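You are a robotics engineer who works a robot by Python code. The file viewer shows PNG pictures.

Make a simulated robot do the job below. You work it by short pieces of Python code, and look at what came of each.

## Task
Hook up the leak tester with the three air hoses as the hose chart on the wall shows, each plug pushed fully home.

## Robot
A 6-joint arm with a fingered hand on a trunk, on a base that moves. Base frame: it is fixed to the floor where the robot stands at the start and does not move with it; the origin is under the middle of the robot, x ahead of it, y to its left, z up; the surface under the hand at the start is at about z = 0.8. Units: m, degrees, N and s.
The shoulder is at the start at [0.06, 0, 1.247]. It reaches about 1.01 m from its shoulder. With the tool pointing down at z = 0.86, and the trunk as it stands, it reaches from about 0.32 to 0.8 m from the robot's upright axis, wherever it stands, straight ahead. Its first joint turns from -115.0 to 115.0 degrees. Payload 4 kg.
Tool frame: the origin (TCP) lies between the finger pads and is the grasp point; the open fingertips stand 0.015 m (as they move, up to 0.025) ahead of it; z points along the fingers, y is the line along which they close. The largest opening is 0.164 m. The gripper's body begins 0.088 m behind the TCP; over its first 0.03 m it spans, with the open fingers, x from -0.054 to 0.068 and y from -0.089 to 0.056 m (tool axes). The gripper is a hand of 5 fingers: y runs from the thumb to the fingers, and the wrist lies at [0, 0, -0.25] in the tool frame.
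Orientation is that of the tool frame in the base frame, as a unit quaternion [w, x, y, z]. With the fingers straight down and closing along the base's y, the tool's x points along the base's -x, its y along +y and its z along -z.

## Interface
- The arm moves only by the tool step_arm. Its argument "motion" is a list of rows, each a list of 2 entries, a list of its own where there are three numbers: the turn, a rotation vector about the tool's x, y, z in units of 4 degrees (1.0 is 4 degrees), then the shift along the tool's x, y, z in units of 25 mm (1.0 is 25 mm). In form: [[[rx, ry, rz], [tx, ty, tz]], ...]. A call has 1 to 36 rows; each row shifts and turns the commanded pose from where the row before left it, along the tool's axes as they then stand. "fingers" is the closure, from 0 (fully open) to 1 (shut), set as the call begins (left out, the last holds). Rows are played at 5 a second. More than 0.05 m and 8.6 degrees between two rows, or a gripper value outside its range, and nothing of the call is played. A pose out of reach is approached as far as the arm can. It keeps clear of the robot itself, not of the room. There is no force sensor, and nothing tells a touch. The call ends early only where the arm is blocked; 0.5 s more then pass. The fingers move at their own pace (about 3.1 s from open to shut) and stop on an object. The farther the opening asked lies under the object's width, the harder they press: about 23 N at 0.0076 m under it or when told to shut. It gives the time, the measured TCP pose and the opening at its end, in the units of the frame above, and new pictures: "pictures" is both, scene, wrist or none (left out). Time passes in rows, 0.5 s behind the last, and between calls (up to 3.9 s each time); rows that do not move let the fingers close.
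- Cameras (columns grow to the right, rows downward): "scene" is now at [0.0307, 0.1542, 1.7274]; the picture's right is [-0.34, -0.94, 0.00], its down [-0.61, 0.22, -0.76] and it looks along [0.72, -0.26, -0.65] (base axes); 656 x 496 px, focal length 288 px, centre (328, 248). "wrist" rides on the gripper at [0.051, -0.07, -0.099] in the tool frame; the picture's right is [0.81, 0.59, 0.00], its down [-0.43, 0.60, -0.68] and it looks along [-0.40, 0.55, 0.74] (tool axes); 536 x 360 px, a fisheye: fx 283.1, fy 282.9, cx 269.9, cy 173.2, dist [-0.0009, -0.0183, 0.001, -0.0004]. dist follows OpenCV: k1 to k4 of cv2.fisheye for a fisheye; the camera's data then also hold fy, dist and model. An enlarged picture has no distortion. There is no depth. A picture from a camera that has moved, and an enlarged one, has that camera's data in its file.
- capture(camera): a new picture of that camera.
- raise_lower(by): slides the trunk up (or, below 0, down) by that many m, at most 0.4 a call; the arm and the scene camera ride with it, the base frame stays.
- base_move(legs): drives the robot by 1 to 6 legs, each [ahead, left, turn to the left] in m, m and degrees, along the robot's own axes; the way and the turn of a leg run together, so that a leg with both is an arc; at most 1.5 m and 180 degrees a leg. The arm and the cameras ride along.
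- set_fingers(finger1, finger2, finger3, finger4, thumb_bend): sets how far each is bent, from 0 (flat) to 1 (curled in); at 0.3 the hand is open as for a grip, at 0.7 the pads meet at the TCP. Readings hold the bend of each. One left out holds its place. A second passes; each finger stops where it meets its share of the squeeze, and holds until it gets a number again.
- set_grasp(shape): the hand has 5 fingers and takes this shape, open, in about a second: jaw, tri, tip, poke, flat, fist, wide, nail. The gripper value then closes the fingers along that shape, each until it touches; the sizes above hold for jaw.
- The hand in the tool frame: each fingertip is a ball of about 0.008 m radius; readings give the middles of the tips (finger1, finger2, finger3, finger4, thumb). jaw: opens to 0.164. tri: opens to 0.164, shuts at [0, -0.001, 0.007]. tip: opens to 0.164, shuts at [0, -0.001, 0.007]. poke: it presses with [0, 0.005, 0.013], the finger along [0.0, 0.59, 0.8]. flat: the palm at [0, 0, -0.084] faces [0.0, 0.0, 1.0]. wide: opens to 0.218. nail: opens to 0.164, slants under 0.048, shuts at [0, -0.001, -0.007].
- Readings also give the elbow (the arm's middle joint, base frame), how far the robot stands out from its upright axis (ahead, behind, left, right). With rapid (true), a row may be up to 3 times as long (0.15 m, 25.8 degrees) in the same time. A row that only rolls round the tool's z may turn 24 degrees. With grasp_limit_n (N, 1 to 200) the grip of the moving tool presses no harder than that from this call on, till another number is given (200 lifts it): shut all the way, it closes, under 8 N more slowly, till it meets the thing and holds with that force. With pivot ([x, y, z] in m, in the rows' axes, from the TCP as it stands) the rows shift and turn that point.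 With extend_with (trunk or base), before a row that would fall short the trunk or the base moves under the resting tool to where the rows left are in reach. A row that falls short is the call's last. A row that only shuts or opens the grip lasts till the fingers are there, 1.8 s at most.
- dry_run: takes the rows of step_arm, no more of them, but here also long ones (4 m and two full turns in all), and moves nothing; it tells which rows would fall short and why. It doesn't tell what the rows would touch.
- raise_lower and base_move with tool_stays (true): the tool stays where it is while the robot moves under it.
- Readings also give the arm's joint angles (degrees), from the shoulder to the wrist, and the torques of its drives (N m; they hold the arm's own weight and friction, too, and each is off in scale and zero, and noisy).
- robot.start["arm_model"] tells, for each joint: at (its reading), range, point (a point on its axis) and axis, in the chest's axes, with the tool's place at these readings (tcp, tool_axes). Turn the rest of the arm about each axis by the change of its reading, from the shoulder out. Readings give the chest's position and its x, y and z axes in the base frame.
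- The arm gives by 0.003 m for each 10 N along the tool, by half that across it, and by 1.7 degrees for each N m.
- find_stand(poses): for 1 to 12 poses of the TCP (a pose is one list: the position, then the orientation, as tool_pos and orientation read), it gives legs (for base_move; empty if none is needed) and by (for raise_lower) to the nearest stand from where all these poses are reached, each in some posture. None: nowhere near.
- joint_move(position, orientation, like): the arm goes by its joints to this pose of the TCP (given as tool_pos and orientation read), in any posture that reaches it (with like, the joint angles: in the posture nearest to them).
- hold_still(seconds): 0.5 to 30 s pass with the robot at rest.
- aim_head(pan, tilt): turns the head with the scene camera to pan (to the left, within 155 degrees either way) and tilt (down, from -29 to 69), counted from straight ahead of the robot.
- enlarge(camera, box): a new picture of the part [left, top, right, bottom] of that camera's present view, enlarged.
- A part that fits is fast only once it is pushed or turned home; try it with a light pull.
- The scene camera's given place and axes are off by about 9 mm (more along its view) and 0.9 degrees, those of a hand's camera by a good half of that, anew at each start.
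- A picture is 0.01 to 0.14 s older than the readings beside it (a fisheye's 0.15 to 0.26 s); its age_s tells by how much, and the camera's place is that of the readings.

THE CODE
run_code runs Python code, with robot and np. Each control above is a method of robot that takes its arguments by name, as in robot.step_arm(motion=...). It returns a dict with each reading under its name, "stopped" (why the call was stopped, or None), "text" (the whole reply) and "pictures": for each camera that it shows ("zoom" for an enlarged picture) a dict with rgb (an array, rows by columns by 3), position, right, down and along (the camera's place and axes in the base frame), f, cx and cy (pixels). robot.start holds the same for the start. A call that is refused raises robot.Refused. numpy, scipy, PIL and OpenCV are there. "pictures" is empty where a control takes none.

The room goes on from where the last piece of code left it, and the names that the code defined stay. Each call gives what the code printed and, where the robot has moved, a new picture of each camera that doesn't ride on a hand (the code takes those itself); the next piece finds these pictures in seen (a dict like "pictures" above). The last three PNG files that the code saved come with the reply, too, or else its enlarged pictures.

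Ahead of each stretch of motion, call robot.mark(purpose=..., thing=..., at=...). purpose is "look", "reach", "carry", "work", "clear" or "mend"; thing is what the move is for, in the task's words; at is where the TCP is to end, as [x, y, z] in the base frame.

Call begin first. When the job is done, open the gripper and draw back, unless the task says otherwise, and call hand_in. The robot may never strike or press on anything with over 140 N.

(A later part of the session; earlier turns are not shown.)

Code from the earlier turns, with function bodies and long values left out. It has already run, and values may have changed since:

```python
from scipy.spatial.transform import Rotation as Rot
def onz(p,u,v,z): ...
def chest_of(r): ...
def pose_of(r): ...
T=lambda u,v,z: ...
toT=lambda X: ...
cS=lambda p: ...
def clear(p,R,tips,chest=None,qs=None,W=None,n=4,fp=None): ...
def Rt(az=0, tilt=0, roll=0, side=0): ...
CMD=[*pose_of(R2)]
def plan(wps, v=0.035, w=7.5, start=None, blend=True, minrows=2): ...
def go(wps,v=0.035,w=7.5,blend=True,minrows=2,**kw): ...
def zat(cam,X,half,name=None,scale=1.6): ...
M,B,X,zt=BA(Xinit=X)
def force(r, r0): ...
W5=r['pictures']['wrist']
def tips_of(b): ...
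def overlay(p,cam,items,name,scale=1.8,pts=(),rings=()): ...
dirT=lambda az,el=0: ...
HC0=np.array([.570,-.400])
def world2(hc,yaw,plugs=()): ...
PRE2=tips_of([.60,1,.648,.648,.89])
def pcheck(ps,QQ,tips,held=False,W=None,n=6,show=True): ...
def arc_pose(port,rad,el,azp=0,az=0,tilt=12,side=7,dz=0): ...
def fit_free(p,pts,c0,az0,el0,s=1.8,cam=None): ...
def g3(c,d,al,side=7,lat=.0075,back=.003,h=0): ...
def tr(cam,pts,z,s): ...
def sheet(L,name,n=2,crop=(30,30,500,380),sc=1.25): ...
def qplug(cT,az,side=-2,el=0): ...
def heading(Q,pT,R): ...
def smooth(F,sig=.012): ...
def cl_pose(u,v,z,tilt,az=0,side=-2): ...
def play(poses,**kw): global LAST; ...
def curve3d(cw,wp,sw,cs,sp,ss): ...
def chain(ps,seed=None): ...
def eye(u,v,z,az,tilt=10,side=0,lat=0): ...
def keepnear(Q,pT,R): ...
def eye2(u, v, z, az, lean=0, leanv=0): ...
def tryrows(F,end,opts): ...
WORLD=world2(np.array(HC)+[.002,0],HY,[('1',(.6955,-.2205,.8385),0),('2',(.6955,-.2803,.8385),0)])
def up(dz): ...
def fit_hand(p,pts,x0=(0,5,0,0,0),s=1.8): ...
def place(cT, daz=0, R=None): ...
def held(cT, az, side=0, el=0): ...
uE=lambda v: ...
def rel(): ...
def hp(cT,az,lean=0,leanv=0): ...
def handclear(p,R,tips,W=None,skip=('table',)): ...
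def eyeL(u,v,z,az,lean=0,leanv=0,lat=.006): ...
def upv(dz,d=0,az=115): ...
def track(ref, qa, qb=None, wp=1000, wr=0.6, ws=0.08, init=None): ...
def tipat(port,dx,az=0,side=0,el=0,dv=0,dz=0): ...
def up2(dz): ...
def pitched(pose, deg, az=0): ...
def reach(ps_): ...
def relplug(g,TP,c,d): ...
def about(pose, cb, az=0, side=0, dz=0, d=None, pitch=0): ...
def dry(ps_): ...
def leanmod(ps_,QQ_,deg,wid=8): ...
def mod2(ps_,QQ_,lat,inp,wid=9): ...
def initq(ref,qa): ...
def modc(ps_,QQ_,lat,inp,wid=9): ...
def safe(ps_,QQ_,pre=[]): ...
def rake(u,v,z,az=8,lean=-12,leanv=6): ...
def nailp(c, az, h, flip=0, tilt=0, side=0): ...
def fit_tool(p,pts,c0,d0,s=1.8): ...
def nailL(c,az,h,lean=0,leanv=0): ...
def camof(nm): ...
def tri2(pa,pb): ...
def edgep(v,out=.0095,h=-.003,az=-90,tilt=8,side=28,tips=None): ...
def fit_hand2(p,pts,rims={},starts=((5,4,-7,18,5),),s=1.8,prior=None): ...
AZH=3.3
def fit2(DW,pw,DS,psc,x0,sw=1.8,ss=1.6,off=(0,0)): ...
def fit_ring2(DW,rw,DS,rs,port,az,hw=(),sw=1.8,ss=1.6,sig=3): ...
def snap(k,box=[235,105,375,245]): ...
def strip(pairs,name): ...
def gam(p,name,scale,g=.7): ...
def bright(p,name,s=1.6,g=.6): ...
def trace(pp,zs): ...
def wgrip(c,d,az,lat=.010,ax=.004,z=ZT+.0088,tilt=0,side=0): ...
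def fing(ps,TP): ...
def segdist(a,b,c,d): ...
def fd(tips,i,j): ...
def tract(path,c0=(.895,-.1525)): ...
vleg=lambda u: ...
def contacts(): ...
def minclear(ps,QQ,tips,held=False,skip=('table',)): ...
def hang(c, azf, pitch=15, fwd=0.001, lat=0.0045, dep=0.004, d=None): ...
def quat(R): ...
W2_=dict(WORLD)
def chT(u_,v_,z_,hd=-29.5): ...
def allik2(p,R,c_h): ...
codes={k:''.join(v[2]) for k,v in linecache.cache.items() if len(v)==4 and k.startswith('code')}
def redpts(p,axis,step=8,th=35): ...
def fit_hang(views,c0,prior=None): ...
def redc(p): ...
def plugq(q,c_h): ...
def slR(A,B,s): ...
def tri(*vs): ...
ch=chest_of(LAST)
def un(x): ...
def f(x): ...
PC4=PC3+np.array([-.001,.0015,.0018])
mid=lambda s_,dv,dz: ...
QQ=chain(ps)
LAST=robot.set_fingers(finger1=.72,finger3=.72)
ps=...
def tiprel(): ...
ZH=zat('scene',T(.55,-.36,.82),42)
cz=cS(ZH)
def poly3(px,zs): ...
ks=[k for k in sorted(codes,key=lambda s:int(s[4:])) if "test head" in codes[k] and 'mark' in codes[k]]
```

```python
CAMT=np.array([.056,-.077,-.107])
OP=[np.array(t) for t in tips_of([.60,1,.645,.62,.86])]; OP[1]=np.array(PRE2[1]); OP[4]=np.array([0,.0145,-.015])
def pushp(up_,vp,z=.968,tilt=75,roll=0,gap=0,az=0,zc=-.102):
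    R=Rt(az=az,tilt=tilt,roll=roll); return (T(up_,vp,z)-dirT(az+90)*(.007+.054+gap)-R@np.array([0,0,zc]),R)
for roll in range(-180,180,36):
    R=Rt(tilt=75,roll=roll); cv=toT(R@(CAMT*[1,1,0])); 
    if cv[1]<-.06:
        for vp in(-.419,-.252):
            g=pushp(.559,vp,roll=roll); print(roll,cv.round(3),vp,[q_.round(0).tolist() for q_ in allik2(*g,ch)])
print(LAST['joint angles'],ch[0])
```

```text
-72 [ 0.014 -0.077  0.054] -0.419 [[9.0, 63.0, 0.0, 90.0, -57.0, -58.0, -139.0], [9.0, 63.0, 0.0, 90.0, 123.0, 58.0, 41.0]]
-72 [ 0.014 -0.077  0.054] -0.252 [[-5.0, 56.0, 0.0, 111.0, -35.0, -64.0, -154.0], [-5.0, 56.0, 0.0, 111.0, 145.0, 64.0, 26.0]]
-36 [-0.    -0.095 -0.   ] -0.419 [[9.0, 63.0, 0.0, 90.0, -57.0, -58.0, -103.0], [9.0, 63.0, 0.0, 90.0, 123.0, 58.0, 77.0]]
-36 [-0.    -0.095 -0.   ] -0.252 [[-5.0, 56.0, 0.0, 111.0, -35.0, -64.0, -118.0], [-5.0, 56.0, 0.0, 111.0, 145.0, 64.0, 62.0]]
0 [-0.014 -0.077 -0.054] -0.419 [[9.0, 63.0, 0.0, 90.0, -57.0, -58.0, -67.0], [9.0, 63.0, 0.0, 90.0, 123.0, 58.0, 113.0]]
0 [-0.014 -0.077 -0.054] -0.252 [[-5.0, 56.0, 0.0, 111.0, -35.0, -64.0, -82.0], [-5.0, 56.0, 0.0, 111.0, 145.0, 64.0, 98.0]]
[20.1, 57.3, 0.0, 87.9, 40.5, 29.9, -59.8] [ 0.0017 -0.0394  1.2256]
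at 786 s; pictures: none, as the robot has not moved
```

```python
W2_['plugC']=('cap',PC4-toT(dirT(AZH))*.006,PC4-toT(dirT(AZH))*.04,.008)
RO=-50
gP=pushp(.5595,-.4187,roll=RO,gap=.009); gPre=(gP[0]-gP[1][:,2]*.13+T(0,-.008,0),gP[1])
w1=(CMD[0]+T(-.012,0,.055),CMD[1])
w2=(T(.455,-.535,.955),Rt(az=2,tilt=48,roll=45))
ps=plan([w1,w2,gPre,gP],v=.03,w=8.2); QQ=chain(ps); ok=pcheck(ps,QQ,OP,W=W2_,n=10); print(QQ[::3].round(0))
print(clear(*pushp(.5595,-.4187,roll=RO),OP,ch,QQ[-1],W=W2_,n=8)[2])
W5=world2((.563,-.434),2.5); W5.update({k:WORLD[k] for k in('plug1','plug2','plug3')})
print(clear(*pushp(.555,-.252,roll=RO),OP,ch,[-5,56,0,111,145,64,48],W=W5,n=8))
```

```text
Traceback (most recent call last):
  File "code504", line 6, in <module>
    ps=plan([w1,w2,gPre,gP],v=.03,w=8.2); QQ=chain(ps); ok=pcheck(ps,QQ,OP,W=W2_,n=10); print(QQ[::3].round(0))
                                             ~~~~~^^^^
  File "code184", line 3, in chain
    for p_ in ps: qs=qof(p_,qs); QQ.append(qs)
                     ~~~^^^^^^^
  File "code91", line 53, in qof
    q,e=ik(*ps,chest_of(LAST),seed); assert e<2e-4,(e,q); return q
                                            ^^^^^^
AssertionError: (np.float64(0.03621368832669304), array([  26.0669,   44.3974,    0.    ,  104.7285,   83.0016,   42.0668,
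       -172.    ]))
at 786 s; pictures: none, as the robot has not moved
```

```python
w2=(T(.44,-.53,.95),Rt(az=2,tilt=48,roll=218))
w1=(CMD[0]+T(-.012,0,.05),Rt(az=AZH,tilt=25,roll=132))
ps=plan([w1,w2,gPre,gP],v=.03,w=8.3); QQ=chain(ps); ok=pcheck(ps,QQ,OP,W=W2_,n=10); print(QQ[::3].round(0))
print(clear(*pushp(.5595,-.4187,roll=RO),OP,ch,QQ[-1],W=W2_,n=8)[2])
W5=world2((.563,-.434),2.5); W5.update({k:WORLD[k] for k in('plug1','plug2','plug3')})
print(clear(*pushp(.555,-.252,roll=RO),OP,ch,[-5,56,0,111,145,64,48],W=W5,n=8))
fing([tuple(CMD)]+ps[:4],OP)
```

```text
31 rows [('f3/plugC', (3, 0)), ('palm/postL', (9, 30)), ('f1/plugB', (12, 0)), ('f2/discA', (18, 30)), ('f1/wh2', (21, 0)), ('f2/head', (21, 30)), ('palm/padA', (26, 28)), ('f1/discB', (39, 29)), ('cam/padB', (42, 28)), ('f3/table', (45, 0))]
qmin [ 10.  44.   0.  89.  41.  31. -60.] qmax [ 28.  64.   0. 106. 122.  65.  64.]
[[0.443, -0.565, 0.851], [0.434, -0.561, 0.899], [0.436, -0.552, 0.915], [0.438, -0.542, 0.93], [0.44, -0.532, 0.946], [0.458, -0.524, 0.955], [0.481, -0.515, 0.961], [0.505, -0.507, 0.968], [0.528, -0.498, 0.974], [0.601, -0.492, 0.957], [0.658, -0.489, 0.942]]
every row is in reach
[[ 21.  56.   0.  89.  41.  31. -60.]
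 [ 23.  50.   0.  93.  47.  35. -52.]
 [ 25.  49.   0.  95.  56.  40. -38.]
 [ 27.  47.   0.  99.  67.  43. -25.]
 [ 28.  45.   0. 105.  80.  44. -14.]
 [ 27.  47.   0. 104.  85.  49.   5.]
 [ 27.  50.   0. 103.  90.  56.  24.]
 [ 25.  52.   0. 103.  99.  61.  41.]
 [ 22.  53.   0. 105. 111.  65.  57.]
 [ 15.  59.   0.  97. 119.  62.  62.]
 [ 10.  64.   0.  89. 122.  58.  64.]]
[('palm/postL', 0), ('f3/postL', 5), ('f2/discA', 18), ('palm/discA', 21), ('f2/head', 21), ('palm/head', 24), ('f4/postL', 29), ('f1/head', 30)]
(array([ -5.1164,  55.703 ,   0.    , 111.7173, 144.7217,  64.5571,
        47.4389]), np.float64(5.121927450356938e-09), [('palm/postL', -2), ('f3/postL', 4), ('f2/discA', 18), ('palm/discA', 21), ('f2/head', 21), ('palm/head', 24), ('f4/postL', 28), ('f1/head', 30)])
[(-5, 28.4, -0.8), (-8, -18.6, -1.9), (-32, -14.5, -11.9), (-11, -8.2, 20.1)]
[(-7, 28.3, 8.0), (-10, -18.5, 6.6), (-35, -14.1, -3.5), (-13, -8.3, 28.7)]
[(-11, 28.2, 29.5), (-16, -18.5, 27.1), (-40, -12.9, 16.6), (-19, -8.5, 49.3)]
[(-13, 28.6, 50.9), (-21, -17.5, 46.5), (-44, -9.8, 35.6), (-24, -8.1, 69.0)]
[(-10, 29.6, 60.8), (-23, -14.7, 52.4), (-45, -3.6, 41.5), (-26, -6.9, 75.5)]
at 786 s; pictures: scene
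```

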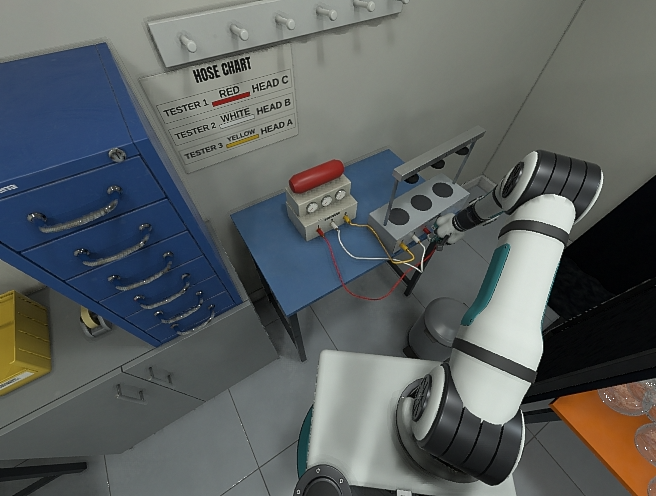

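```python
gP=pushp(.5595,-.4187,roll=RO,gap=.008,z=.964); gPre=(gP[0]-gP[1][:,2]*.13+T(0,-.008,0),gP[1])
robot.mark(purpose='clear',thing='red plug in test head port C',at=w1[0].tolist())
LAST=robot.set_fingers(finger1=.605,finger3=.64); print(LAST['bend'])
ps=plan([w1,w2,gPre,gP],v=.03,w=8.3); QQ=chain(ps); ok=pcheck(ps,QQ,OP,W=W2_,n=5,show=False)
if ok and LAST['bend'][0]<.63 and LAST['bend'][2]<.66:
    r=play(ps[:3])
    robot.mark(purpose='reach',thing='test head (left post, to slide it back to its place)',at=gP[0].tolist())
    r0=play(ps[3:]); print(r0['bend'])
    H0=zat('scene',T(.57,-.40,.88),52); gam(H0,'b.png',1.8,.75)
    pw=robot.capture(camera='wrist')['pictures']['wrist']; gam(pw,'c.png',2,.7)
```

```text
[0.61, 1.0, 0.64, 0.62, 0.84]
31 rows [('f3/plugC', (3, 0)), ('palm/postL', (8, 30)), ('f1/plugB', (12, 0)), ('f2/discA', (14, 30)), ('f2/head', (17, 30))]
qmin [ 10.  45.   0.  88.  41.  31. -60.] qmax [ 28.  64.   0. 106. 123.  65.  64.]
every row is in reach
t 788.1 stop None T [ 0.4333 -0.5642  0.8903] err(mm,T) [-0.5 -0.  -1.2] rot [-0.1  0.1 -0.1] w 0.0244 q [22.5, 50.6, 0.0, 93.0, 45.3, 33.0, -57.6] tau [0.59, -24.73, 2.07, -8.32, 0.41, 0.37, -0.21]
t 794.9 stop None T [ 0.6571 -0.4863  0.9376] err(mm,T) [-0.9  1.4 -0. ] rot [-0.5 -0.   0. ] w 0.0247 q [10.1, 64.1, 0.0, 88.8, 122.7, 58.4, 62.8] tau [1.24, -26.29, 2.08, -7.74, 0.51, 1.32, -0.25]
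[0.6, 1.0, 0.64, 0.62, 0.84]
at 795 s; pictures: scene, b.png, c.png
```

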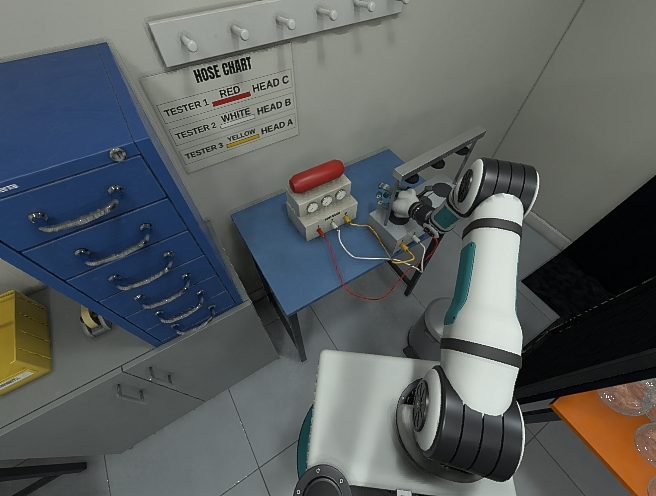

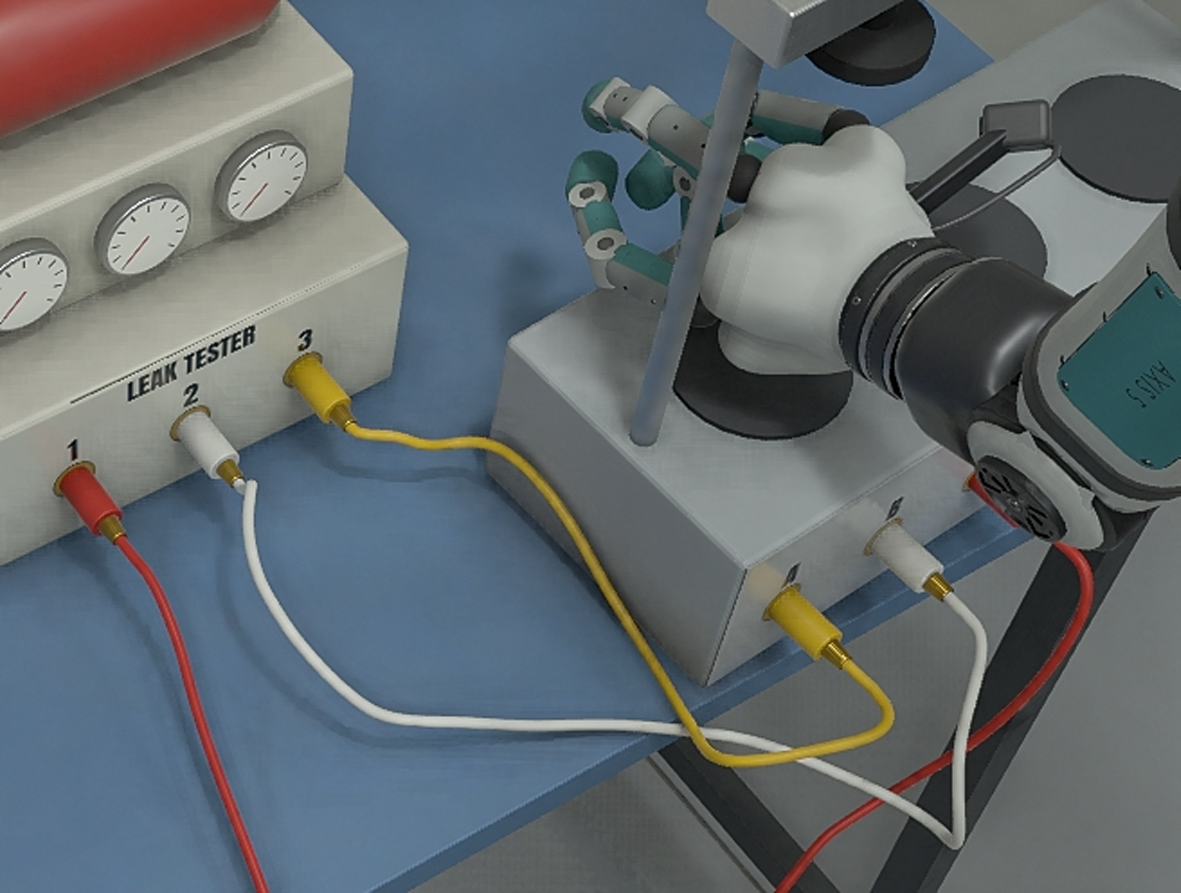

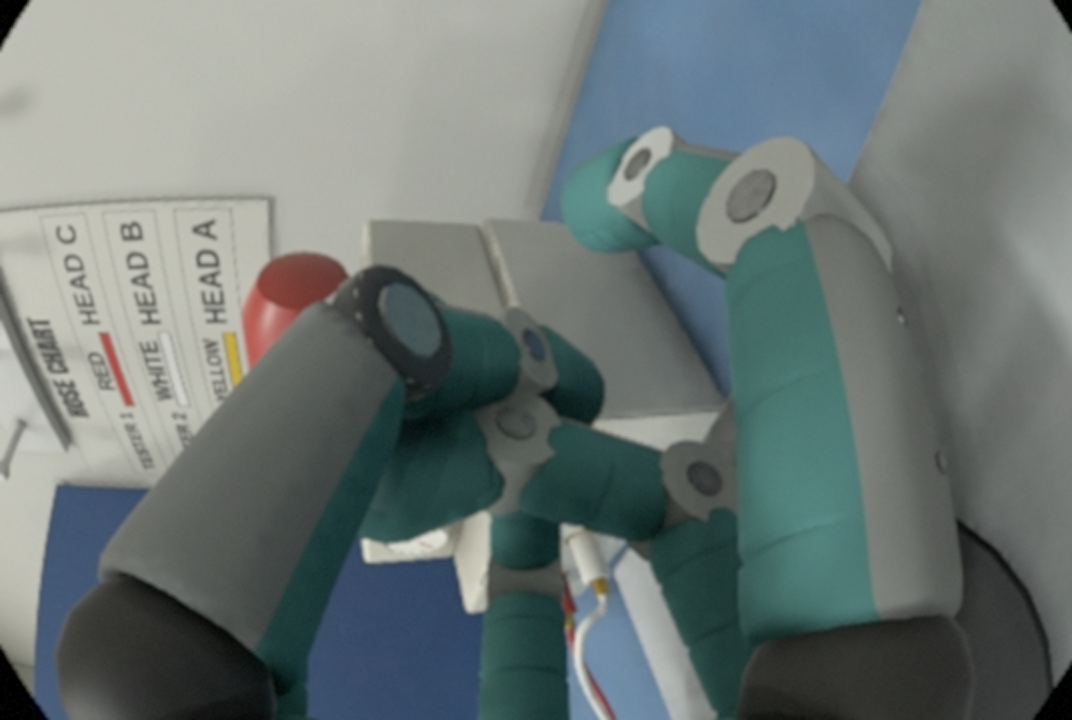

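```python
gE=pushp(.555,-.252,roll=RO,z=.964)
robot.mark(purpose='work',thing='test head (slide it back to its place)',at=gE[0].tolist())
r=go([pushp(.5575,-.345,roll=RO,z=.964)],v=.006); print(force(r,r0))
H1=zat('scene',T(.57,-.38,.86),56); gam(H1,'b.png',1.8,.75)
```

```text
t 798.6 stop None T [ 0.6624 -0.416   0.9377] err(mm,T) [  6.3 -10.    0.1] rot [1.4 0.4 4.3] w 0.0258 q [6.0, 60.6, 0.0, 97.0, 124.4, 61.1, 60.3] tau [-7.2, -18.35, 2.05, 6.15, -3.49, 2.45, -0.48]
[-17.1  21.1   0.3]
at 799 s; pictures: scene, b.png
```

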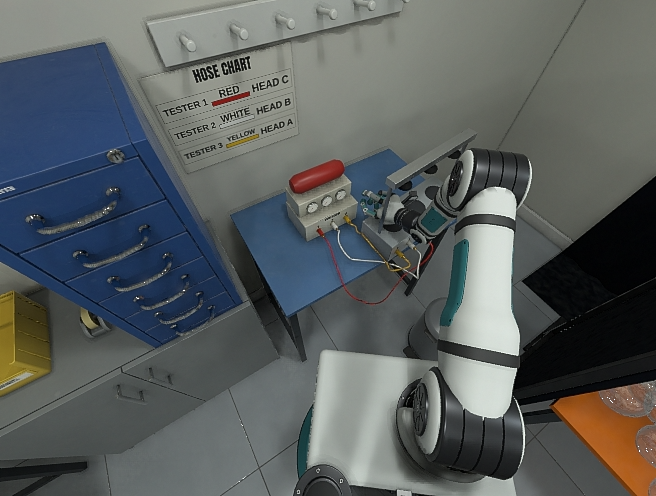

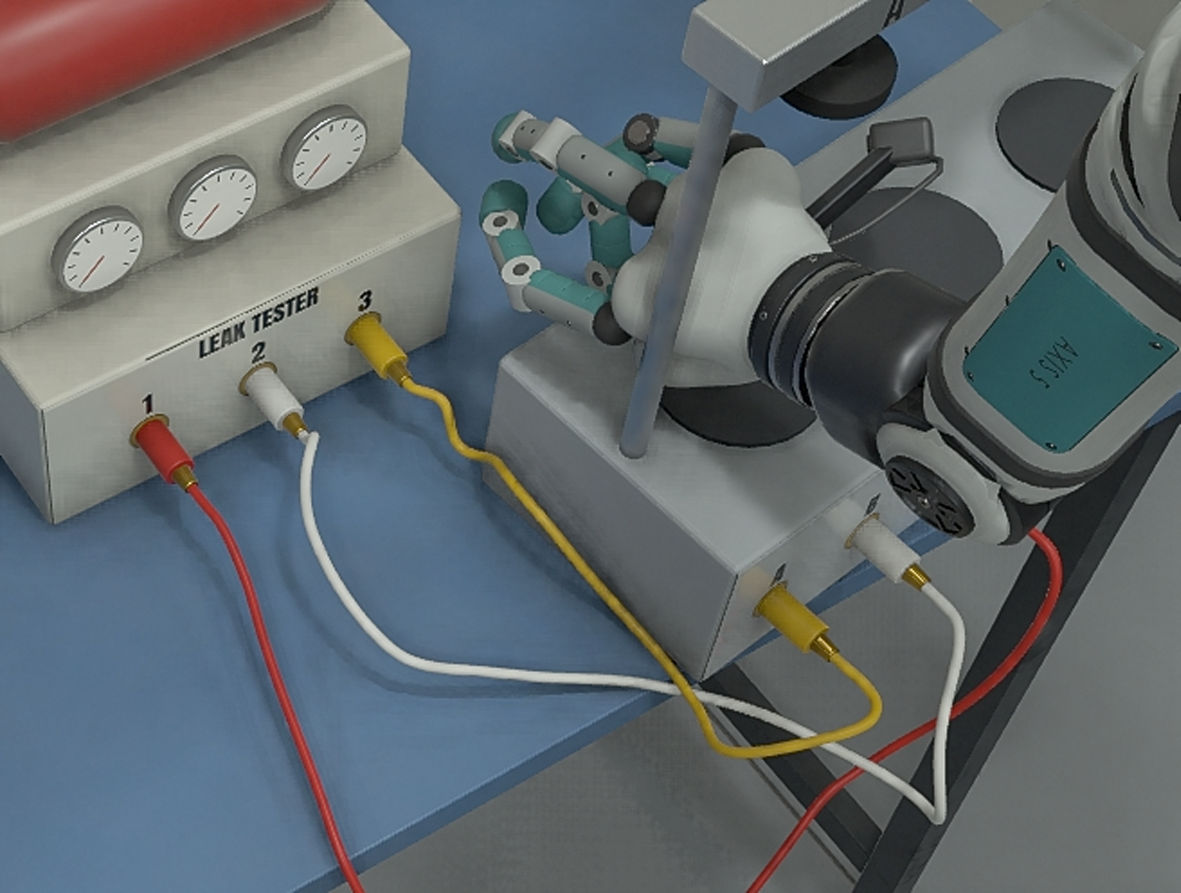

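```python
def headpose(H,BL,FL,post,s=1.8,extra=()):
    cz=cS(H); g_=lambda px,z_=.889: toT(onz(cz,px[0]/s,px[1]/s,z_))[:2]
    a,b,p_=g_(BL),g_(FL),g_(post); yaw=np.degrees(np.arctan2(*(a-b)[::-1])); m=(a+b)/2
    c=m-.193*np.array([-np.sin(np.radians(yaw)),np.cos(np.radians(yaw))])
    print('BL',a.round(4),'FL',b.round(4),'post',p_.round(4),'yaw',round(yaw,1),'centre',c.round(4),'off start',(c-HC0).round(4),round(np.linalg.norm(c-HC0),4))
    for px,z_ in extra: print(px,g_(px,z_).round(4))
    return c,yaw,p_
headpose(H0,(509,341),(745,568),(644,434))
c_h1,yaw1,post1=headpose(H1,(500,359),(737,573),(633,447),extra=[((703,681),.80),((1052,2),.889)])
p_,R_=pose_of(LAST); print('post in tool',R_.T@(T(*post1,.964)-p_))
```

```text
BL [ 0.6312 -0.401 ] FL [ 0.4849 -0.4102] post [ 0.5606 -0.4186] yaw 3.6 centre [ 0.5701 -0.5983] off start [ 0.0001 -0.1983] 0.1983
BL [ 0.6167 -0.3602] FL [ 0.4697 -0.3773] post [ 0.5458 -0.3808] yaw 6.7 centre [ 0.5656 -0.5605] off start [-0.0044 -0.1605] 0.1605
(703, 681) [ 0.4694 -0.3796]
(1052, 2) [ 0.6603 -0.7379]
post in tool [-0.0304  0.033  -0.1162]
at 799 s; pictures: none, as the robot has not moved
```

```python
cb=T(*post1,.964)
def shifted(pose,du,dv): return (pose[0]+T(du,dv,0),pose[1])
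base_=tuple(CMD)
g1=shifted(about(base_,cb,az=-10),.001,.025); g2=shifted(about(base_,cb,az=-10),.003,.070)
ps=plan([g1,g2],v=.006,w=2.2); QQ=chain(ps)
Wn=world2((.565,-.49),5); Wn.update({k:WORLD[k] for k in('plug1','plug2','plug3')}); Wn.pop('postL')
print(len(ps),QQ[-1].round(0),clear(*g2,OP,ch,QQ[-1],W=Wn,n=5)[2],dry(ps))
r=play(ps); print(force(r,r0))
H2=zat('scene',T(.57,-.36,.86),56); gam(H2,'b.png',1.8,.75)
```

```text
15 [ -5.  56.   0. 112. 156.  64.  45.] [('f2/discA', 14), ('palm/discA', 17), ('f2/head', 17), ('palm/head', 20), ('f1/head', 26)] every row is in reach
t 802.4 stop None T [ 0.6496 -0.3878  0.9387] err(mm,T) [ -3.4 -33.    1.1] rot [ 2.8 -0.8  1.9] w 0.0255 q [-0.7, 56.9, 0.0, 108.4, 147.4, 63.0, 50.8] tau [-18.99, -17.47, 2.06, 6.13, -5.22, 2.2, -0.49]
[-8.9 33.   0.9]
at 803 s; pictures: scene, b.png
```

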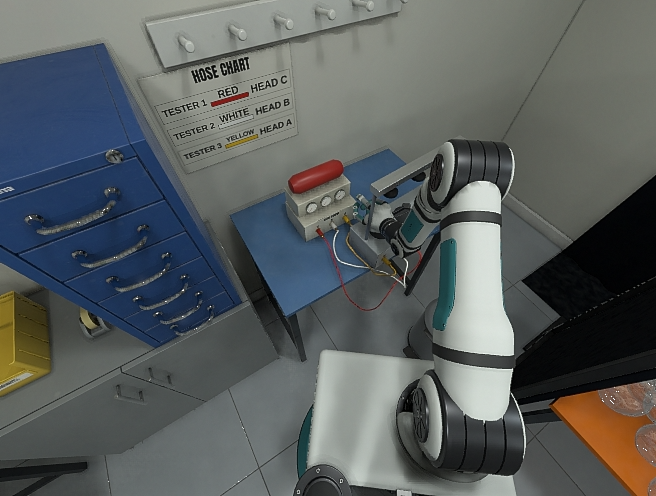

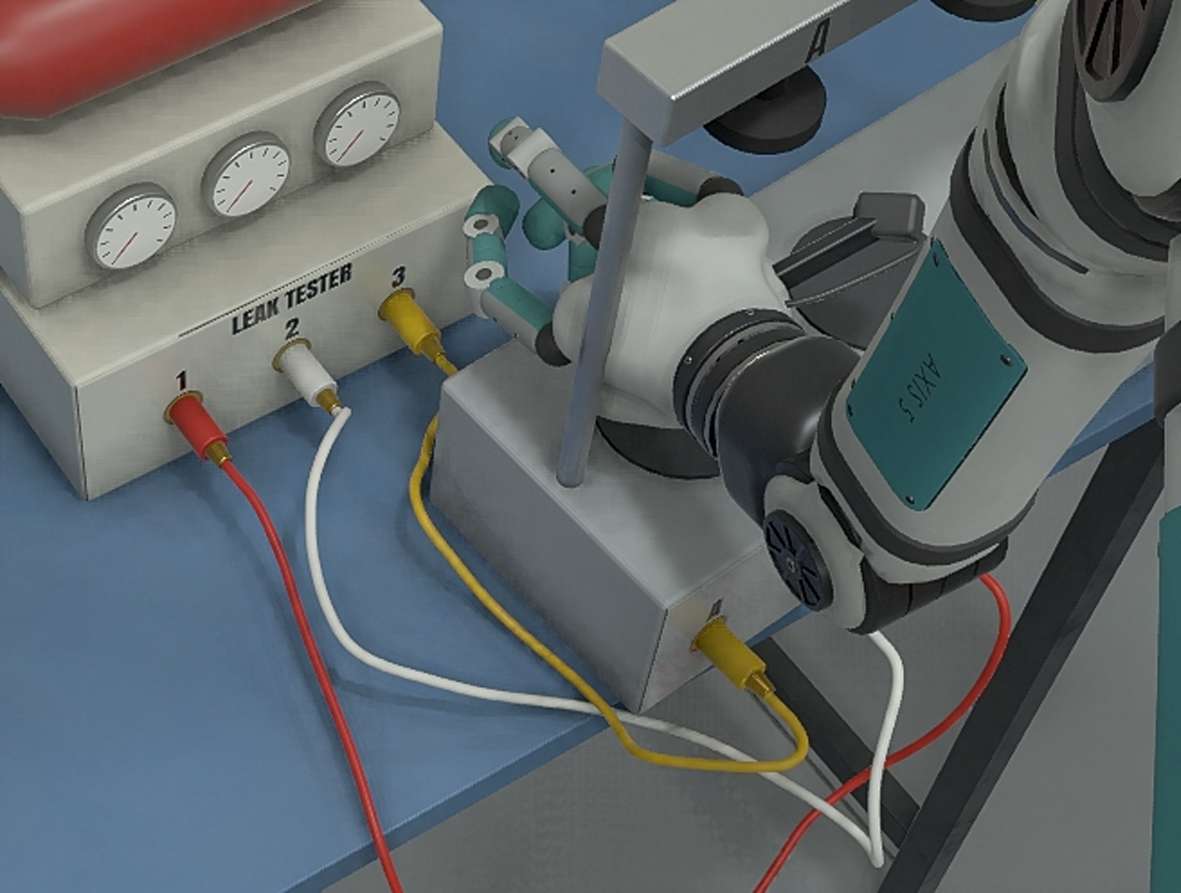

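```python
c_h2,yaw2,post2=headpose(H2,(443,380),(666,611),(571,474),extra=[((640,712),.80),((431,498),.80)])
p_,R_=pose_of(LAST); print('post in tool',R_.T@(T(*post2,.964)-p_)); print(LAST['text'])
Z=zat('scene',T(.50,-.35,.81),16); gam(Z,'a.png',1.6,.7)
```

```text
BL [ 0.617  -0.3101] FL [ 0.468  -0.3199] post [ 0.5455 -0.328 ] yaw 3.8 centre [ 0.5552 -0.5076] off start [-0.0148 -0.1076] 0.1086
(640, 712) [ 0.4695 -0.3237]
(431, 498) [ 0.6158 -0.3103]
post in tool [-0.0314  0.034  -0.1137]
time: 802.4
tool_pos: [0.6965, -0.2954, 0.9387]
orientation: [0.562, -0.319, 0.724, -0.241]
gripper_width: 0.0255
shape: fingers
bend: [0.6, 1.0, 0.64, 0.62, 0.87]
fingertips: [[0.0264, -0.0078, 0.0066], [-0.0125, -0.0174, -0.0469], [-0.0121, 0.0177, 0.006], [-0.0234, -0.0083, 0.0059], [-0.0001, 0.0137, -0.0128]]
joint angles: [-0.7, 56.9, 0.0, 108.4, 147.4, 63.0, 50.8]
joint torques: [-18.99, -17.47, 2.06, 6.13, -5.22, 2.2, -0.49]
elbow: [0.3301, -0.2241, 1.3885]
joints allow a turn about the tool's z of: [120.0, -210.0]
trunk travel left (down, up): [-0.755, 0.235]
robot x, y, heading: [0.0046, -0.0398, -30.1]
stands out: [0.76, 0.326, 0.308, 0.317]
chest position: [0.0042, -0.0458, 1.2257]
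chest axes: [[0.8663, -0.4994, -0.0055], [0.4995, 0.8663, 0.0031], [0.0032, -0.0054, 1.0]]
head pan, tilt: [4.9, 54.9]
at 803 s; pictures: a.png
```

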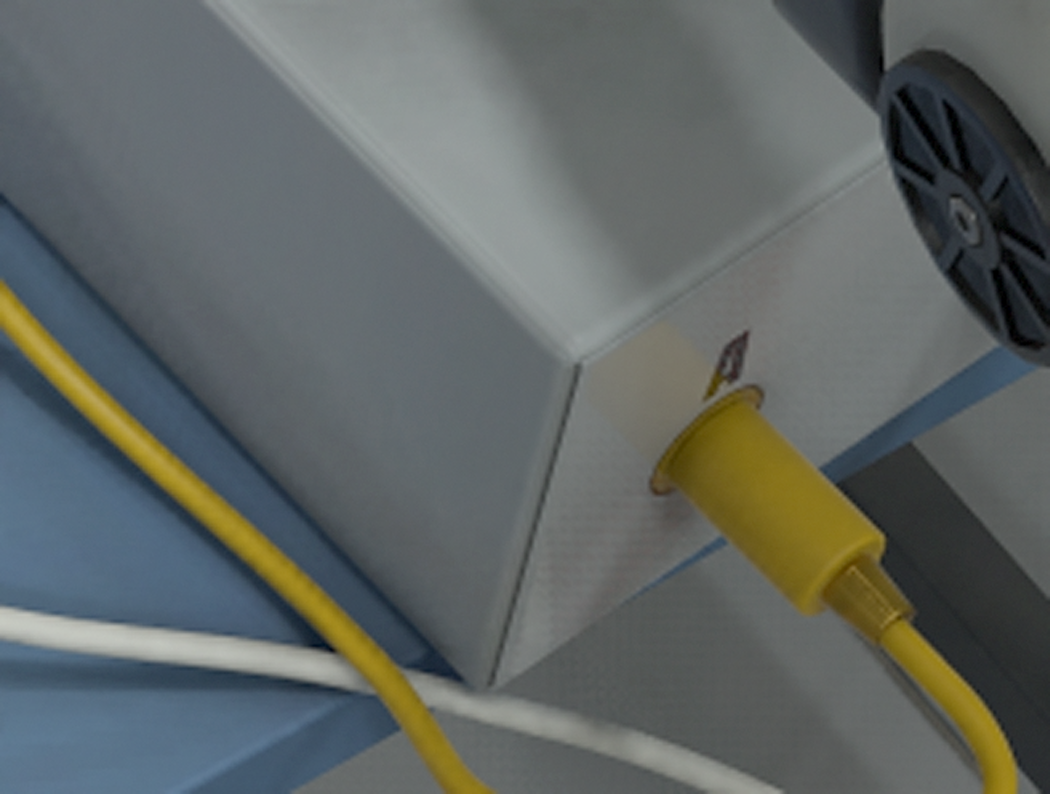

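```python
cb=CMD[0]+CMD[1]@np.array([-.0314,.034,-.1137])
g3=shifted(about(tuple(CMD),cb,az=5),.006,.048)
ps=plan([g3],v=.006,w=2.2); QQ=chain(ps); print(len(ps),QQ[-1].round(0),dry(ps))
Wn=world2((.562,-.45),4); Wn.update({k:WORLD[k] for k in('plug1','plug2','plug3')}); Wn.pop('postL'); print(clear(*shifted(g3,0,-.02),OP,ch,QQ[-1],W=Wn,n=5)[2])
r=play(ps); print(force(r,r0))
H3=zat('scene',T(.57,-.32,.85),52); gam(H3,'b.png',1.8,.75)
```

```text
12 [-11.  56.   0. 114. 156.  65.  44.] every row is in reach
[('f2/discA', 14), ('palm/discA', 17), ('f2/head', 17), ('palm/head', 20), ('f1/head', 27)]
t 805.8 stop None T [ 0.6607 -0.3337  0.9386] err(mm,T) [ -3.5 -36.1   1. ] rot [ 3.2 -0.6  1.4] w 0.0251 q [-5.0, 56.3, 0.0, 110.5, 147.5, 64.3, 50.3] tau [-20.1, -17.08, 2.07, 5.15, -5.3, 2.03, -0.49]
[-6.9 32.2 -0.9]
at 806 s; pictures: scene, b.png
```

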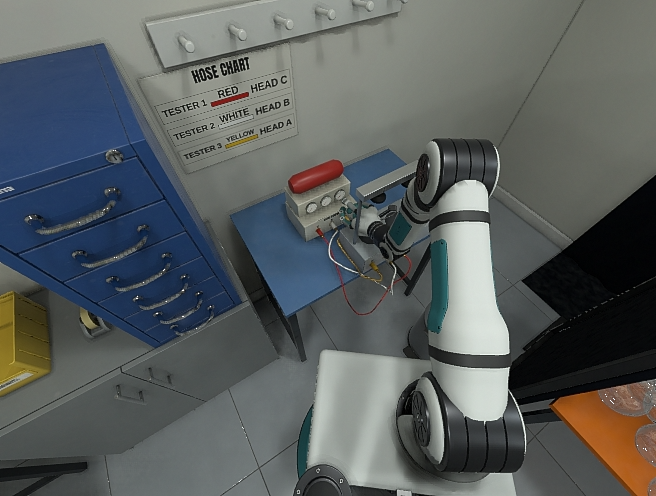

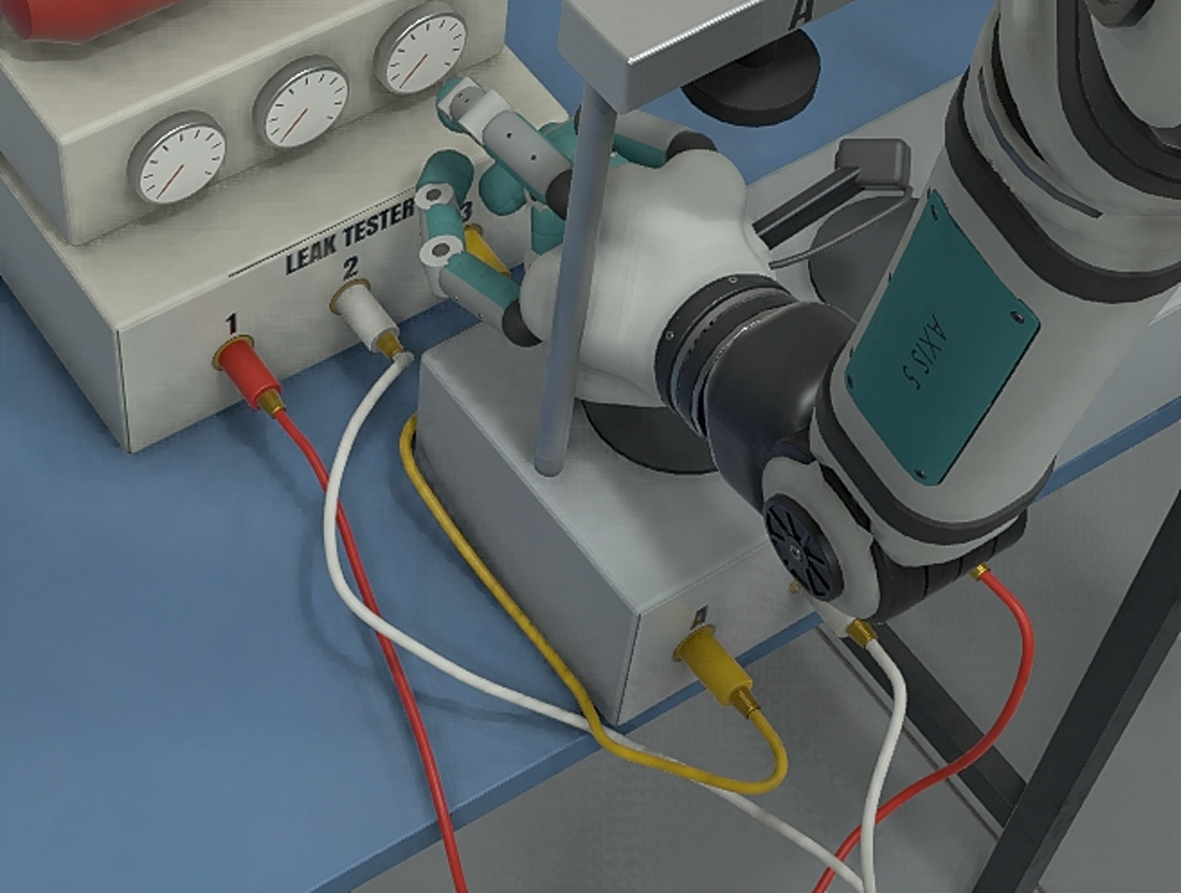

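```python
c_h3,yaw3,post3=headpose(H3,(422,355),(638,613),(548,464),extra=[((619,725),.80),((707,645),.8387)])
print(toT(onz(cS(H3),237/1.8,355/1.8,.8385)),toT(onz(cS(H3),351/1.8,297/1.8,.8385)))
```

```text
BL [ 0.6229 -0.2691] FL [ 0.4762 -0.2712] post [ 0.5511 -0.2818] yaw 0.8 centre [ 0.5522 -0.4631] off start [-0.0178 -0.0631] 0.0656
(619, 725) [ 0.4756 -0.2738]
(707, 645) [ 0.4715 -0.3091]
[ 0.6964 -0.224   0.8385] [ 0.6977 -0.2834  0.8385]
at 806 s; pictures: none, as the robot has not moved
```

```python
cb=CMD[0]+CMD[1]@np.array([-.0314,.034,-.1137])
g4=shifted(about(tuple(CMD),cb,az=3),.004,.033)
ps=plan([g4],v=.006,w=2.2); QQ=chain(ps); print(len(ps),QQ[-1].round(0),dry(ps))
Wn=world2((.558,-.43),2); Wn.update({k:WORLD[k] for k in('plug1','plug2','plug3')}); Wn.pop('postL'); print(clear(*shifted(g4,0,-.03),OP,ch,QQ[-1],W=Wn,n=7)[2])
r=play(ps); print(force(r,r0))
H4=zat('scene',T(.57,-.30,.85),52); gam(H4,'b.png',1.8,.75)
```

```text
9 [-14.  55.   0. 115. 157.  66.  44.] every row is in reach
[('f2/discA', 14), ('palm/discA', 17), ('f2/head', 17), ('palm/head', 20), ('f1/head', 28), ('f1/discA', 36), ('palm/padA', 37)]
t 808.8 stop stopped in row 9: the arm was blocked; the commanded pose is now the measured one T [ 0.6664 -0.3006  0.9389] err(mm,T) [ -4.6 -41.6   1.3] rot [ 4.4 -0.8  3. ] w 0.0251 q [-6.0, 56.7, 0.0, 110.0, 143.3, 65.0, 52.7] tau [-1.7, -22.67, 2.05, -4.27, -0.97, 1.36, -0.32]
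time: 808.8
tool_pos: [0.7012, -0.2067, 0.9389]
orientation: [0.585, -0.367, 0.698, -0.187]
gripper_width: 0.0251
shape: fingers
bend: [0.6, 1.0, 0.64, 0.62, 0.84]
fingertips: [[0.0264, -0.0078, 0.0066], [-0.0131, -0.0168, -0.0481], [-0.0121, 0.0177, 0.006], [-0.0234, -0.0083, 0.0059], [-0.0001, 0.0137, -0.0128]]
joint angles: [-6.0, 56.7, 0.0, 110.0, 143.3, 65.0, 52.7]
joint torques: [-1.7, -22.67, 2.05, -4.27, -0.97, 1.36, -0.32]
elbow: [0.3388, -0.1963, 1.3884]
joints allow a turn about the tool's z of: [120.0, -220.0]
trunk travel left (down, up): [-0.754, 0.236]
robot x, y, heading: [0.0034, -0.0326, -30.0]
stands out: [0.723, 0.327, 0.308, 0.317]
chest position: [0.0031, -0.0394, 1.2263]
chest axes: [[0.8676, -0.4972, -0.0021], [0.4972, 0.8676, -0.0008], [0.0022, -0.0004, 1.0]]
head pan, tilt: [4.9, 54.9]
stopped in row 9: the arm was blocked; the commanded pose is now the measured one
[-5.2  6.5 -0.2]
at 809 s; pictures: scene, b.png
```

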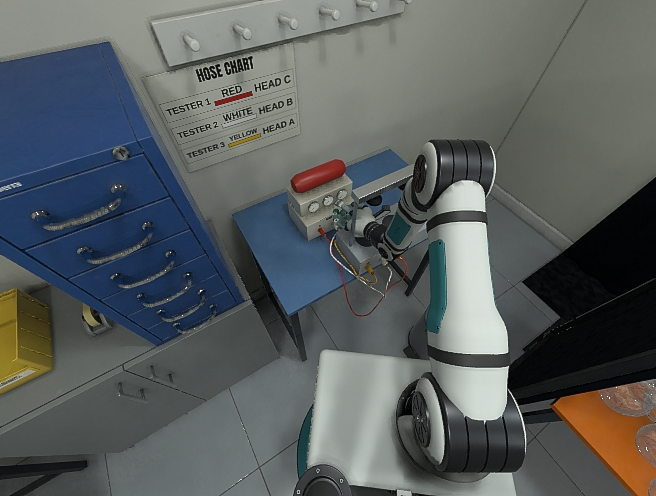

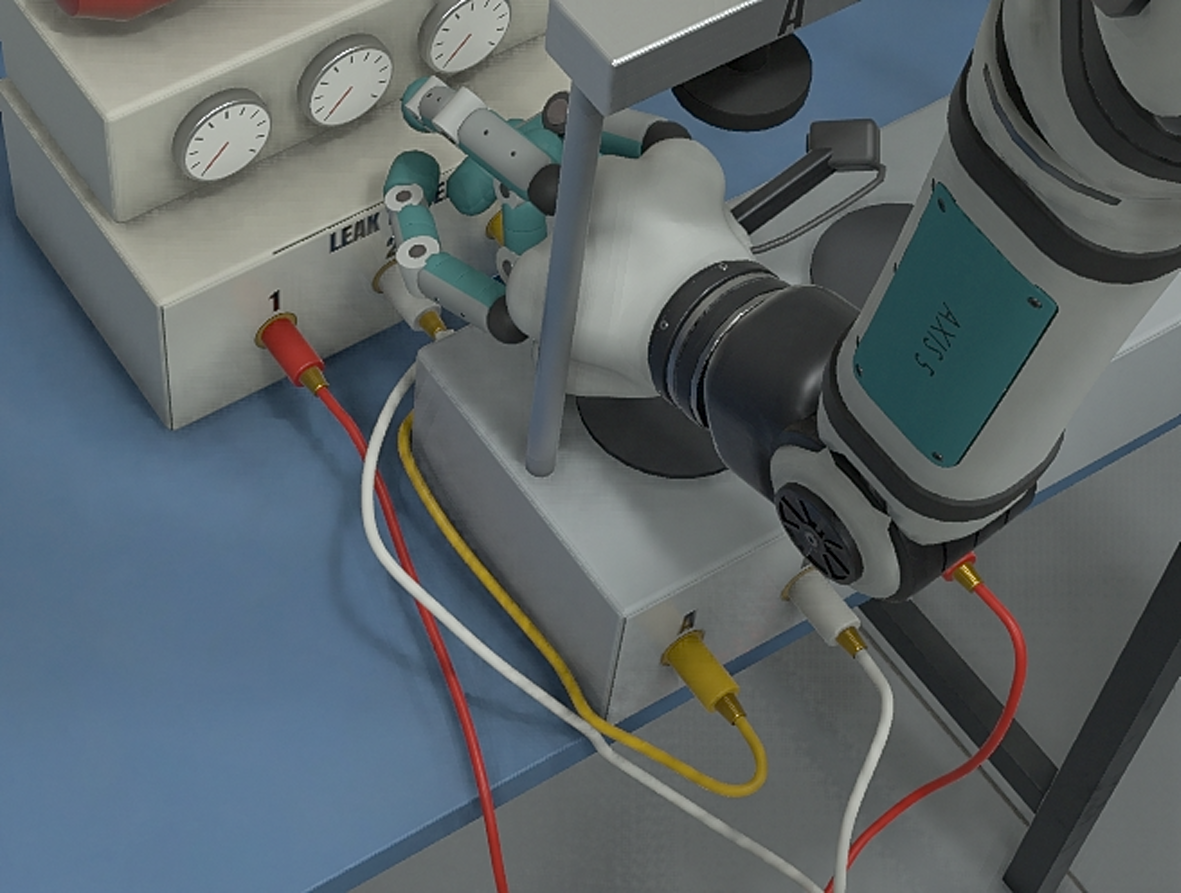

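```python
c_h4,yaw4,post4=headpose(H4,(418,355),(624,618),(541,464),extra=[((607,723),.80),((684,650),.8387),((803,588),.8387),((1178,420),.80),((1040,495),.80)])
print(toT(onz(cS(H4),277/1.8,332/1.8,.8385)),toT(onz(cS(H4),173/1.8,429/1.8,.7995)),toT(X['p1']),toT(X['teFLb']))
H5=zat('scene',T(.60,-.50,.9),50); 
Wn=world2(tuple(c_h4),yaw4)
def hbox(c,yaw):
    R=Rot.from_euler('z',yaw,degrees=True).as_matrix()
    return [T(*(np.array([*c,0])+R@(toT(X[k])-[*HC0,0]))) for k in('hBLt','hBRt','hFRt','hFLt','barBRt','barFRt','dA','dB','dC','pA','pB','pC')]
overlay(H5,cS(H5),[],'a.png',scale=1.8,pts=hbox(c_h4,yaw4))
```

```text
BL [ 0.623  -0.2476] FL [ 0.4771 -0.2466] post [ 0.5522 -0.2599] yaw -0.4 centre [ 0.5486 -0.4401] off start [-0.0214 -0.0401] 0.0454
(607, 723) [ 0.4789 -0.2509]
(684, 650) [ 0.4746 -0.2807]
(803, 588) [ 0.4729 -0.3394]
(1178, 420) [ 0.4715 -0.5574]
(1040, 495) [ 0.4727 -0.4778]
[ 0.6969 -0.2245  0.8385] [ 0.7005 -0.1725  0.7995] [ 0.6979 -0.2234  0.8381] [ 0.7    -0.1706  0.7993]
at 809 s; pictures: a.png
```

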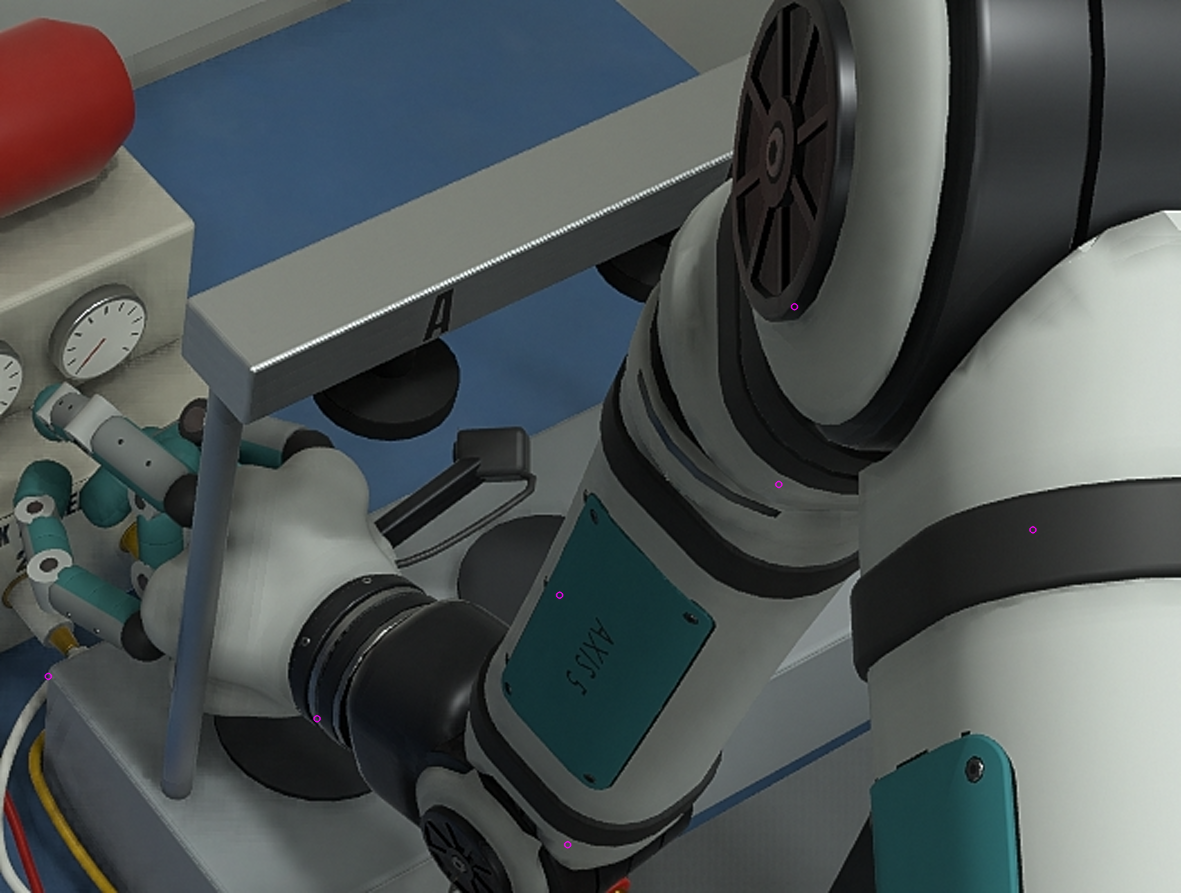

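```python
ch=chest_of(LAST); CMD[:]=pose_of(LAST)
g5=shifted(tuple(CMD),.005,.042)
ps=plan([g5],v=.005,w=2.2); QQ=chain(ps); print(len(ps),QQ[-1].round(0),dry(ps))
r=play(ps); print(force(r,r0))
H6=zat('scene',T(.57,-.30,.85),52); gam(H6,'b.png',1.8,.75)
```

```text
11 [-11.  56.   0. 113. 150.  66.  50.] every row is in reach
t 811.4 stop None T [ 0.6706 -0.3008  0.9422] err(mm,T) [ -0.8 -42.2   3.3] rot [ 2.5 -1.1 -1.2] w 0.025 q [-7.3, 57.0, 0.0, 110.4, 145.7, 66.6, 54.0] tau [-20.24, -20.29, 2.03, 1.79, -4.67, 2.36, -0.38]
[-0.3 28.9 -1. ]
at 811 s; pictures: scene, b.png
```

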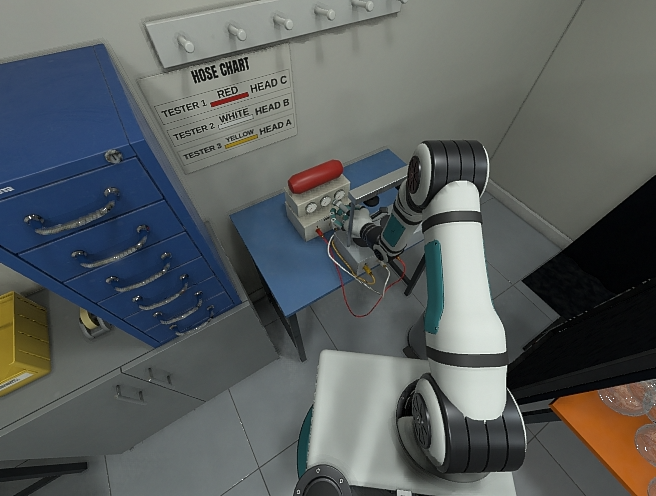

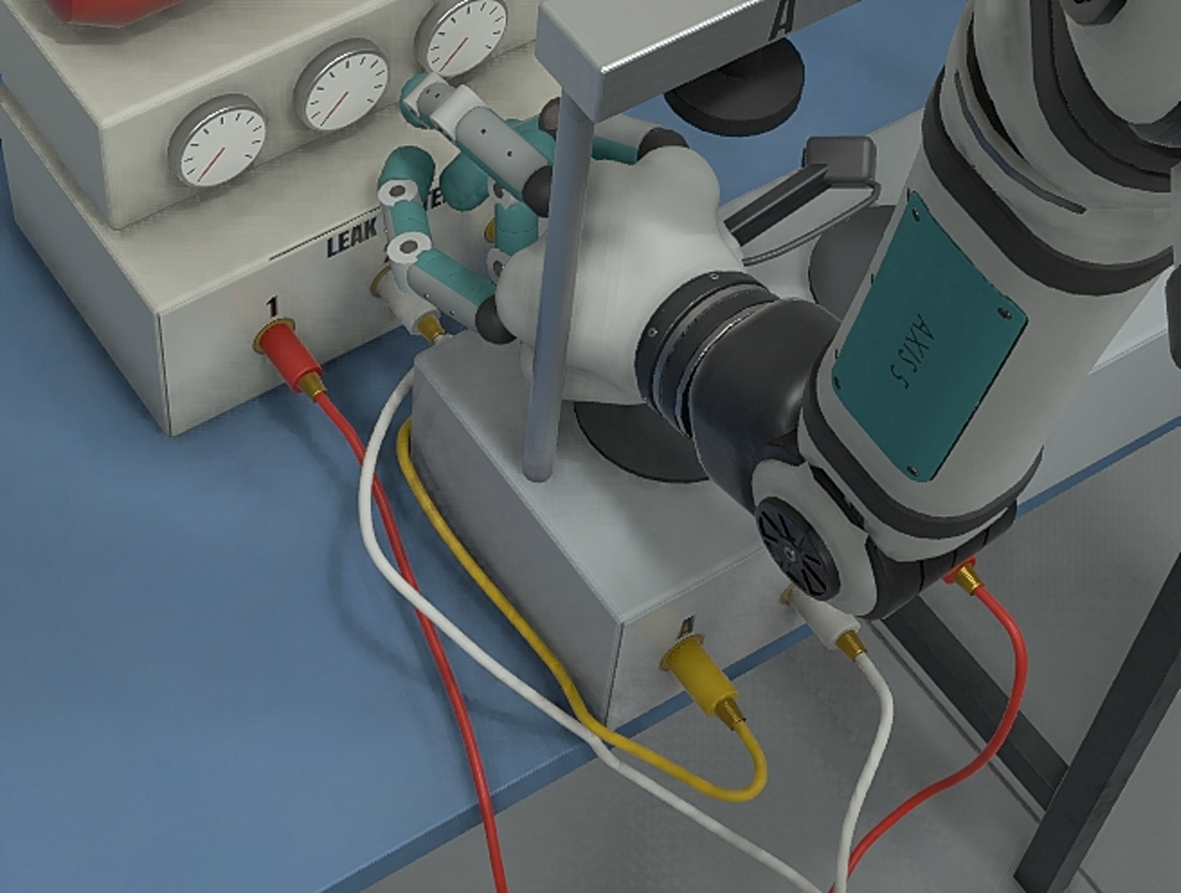

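```python
g6=shifted(tuple(CMD),-.008,.002)
r=play(plan([g6],v=.003)+[g6]*2); print(force(r,r0))
H7=zat('scene',T(.57,-.30,.85),52); gam(H7,'b.png',1.8,.75)
```

```text
t 813.2 stop None T [ 0.6725 -0.2712  0.9396] err(mm,T) [  9.2 -14.7   0.7] rot [0.8 0.9 1.1] w 0.0241 q [-9.5, 55.4, 0.0, 112.3, 145.8, 64.9, 52.3] tau [-8.83, -16.27, 2.17, 7.13, -3.19, 1.7, -0.48]
[-25.1  19.7   3. ]
at 813 s; pictures: scene, b.png
```

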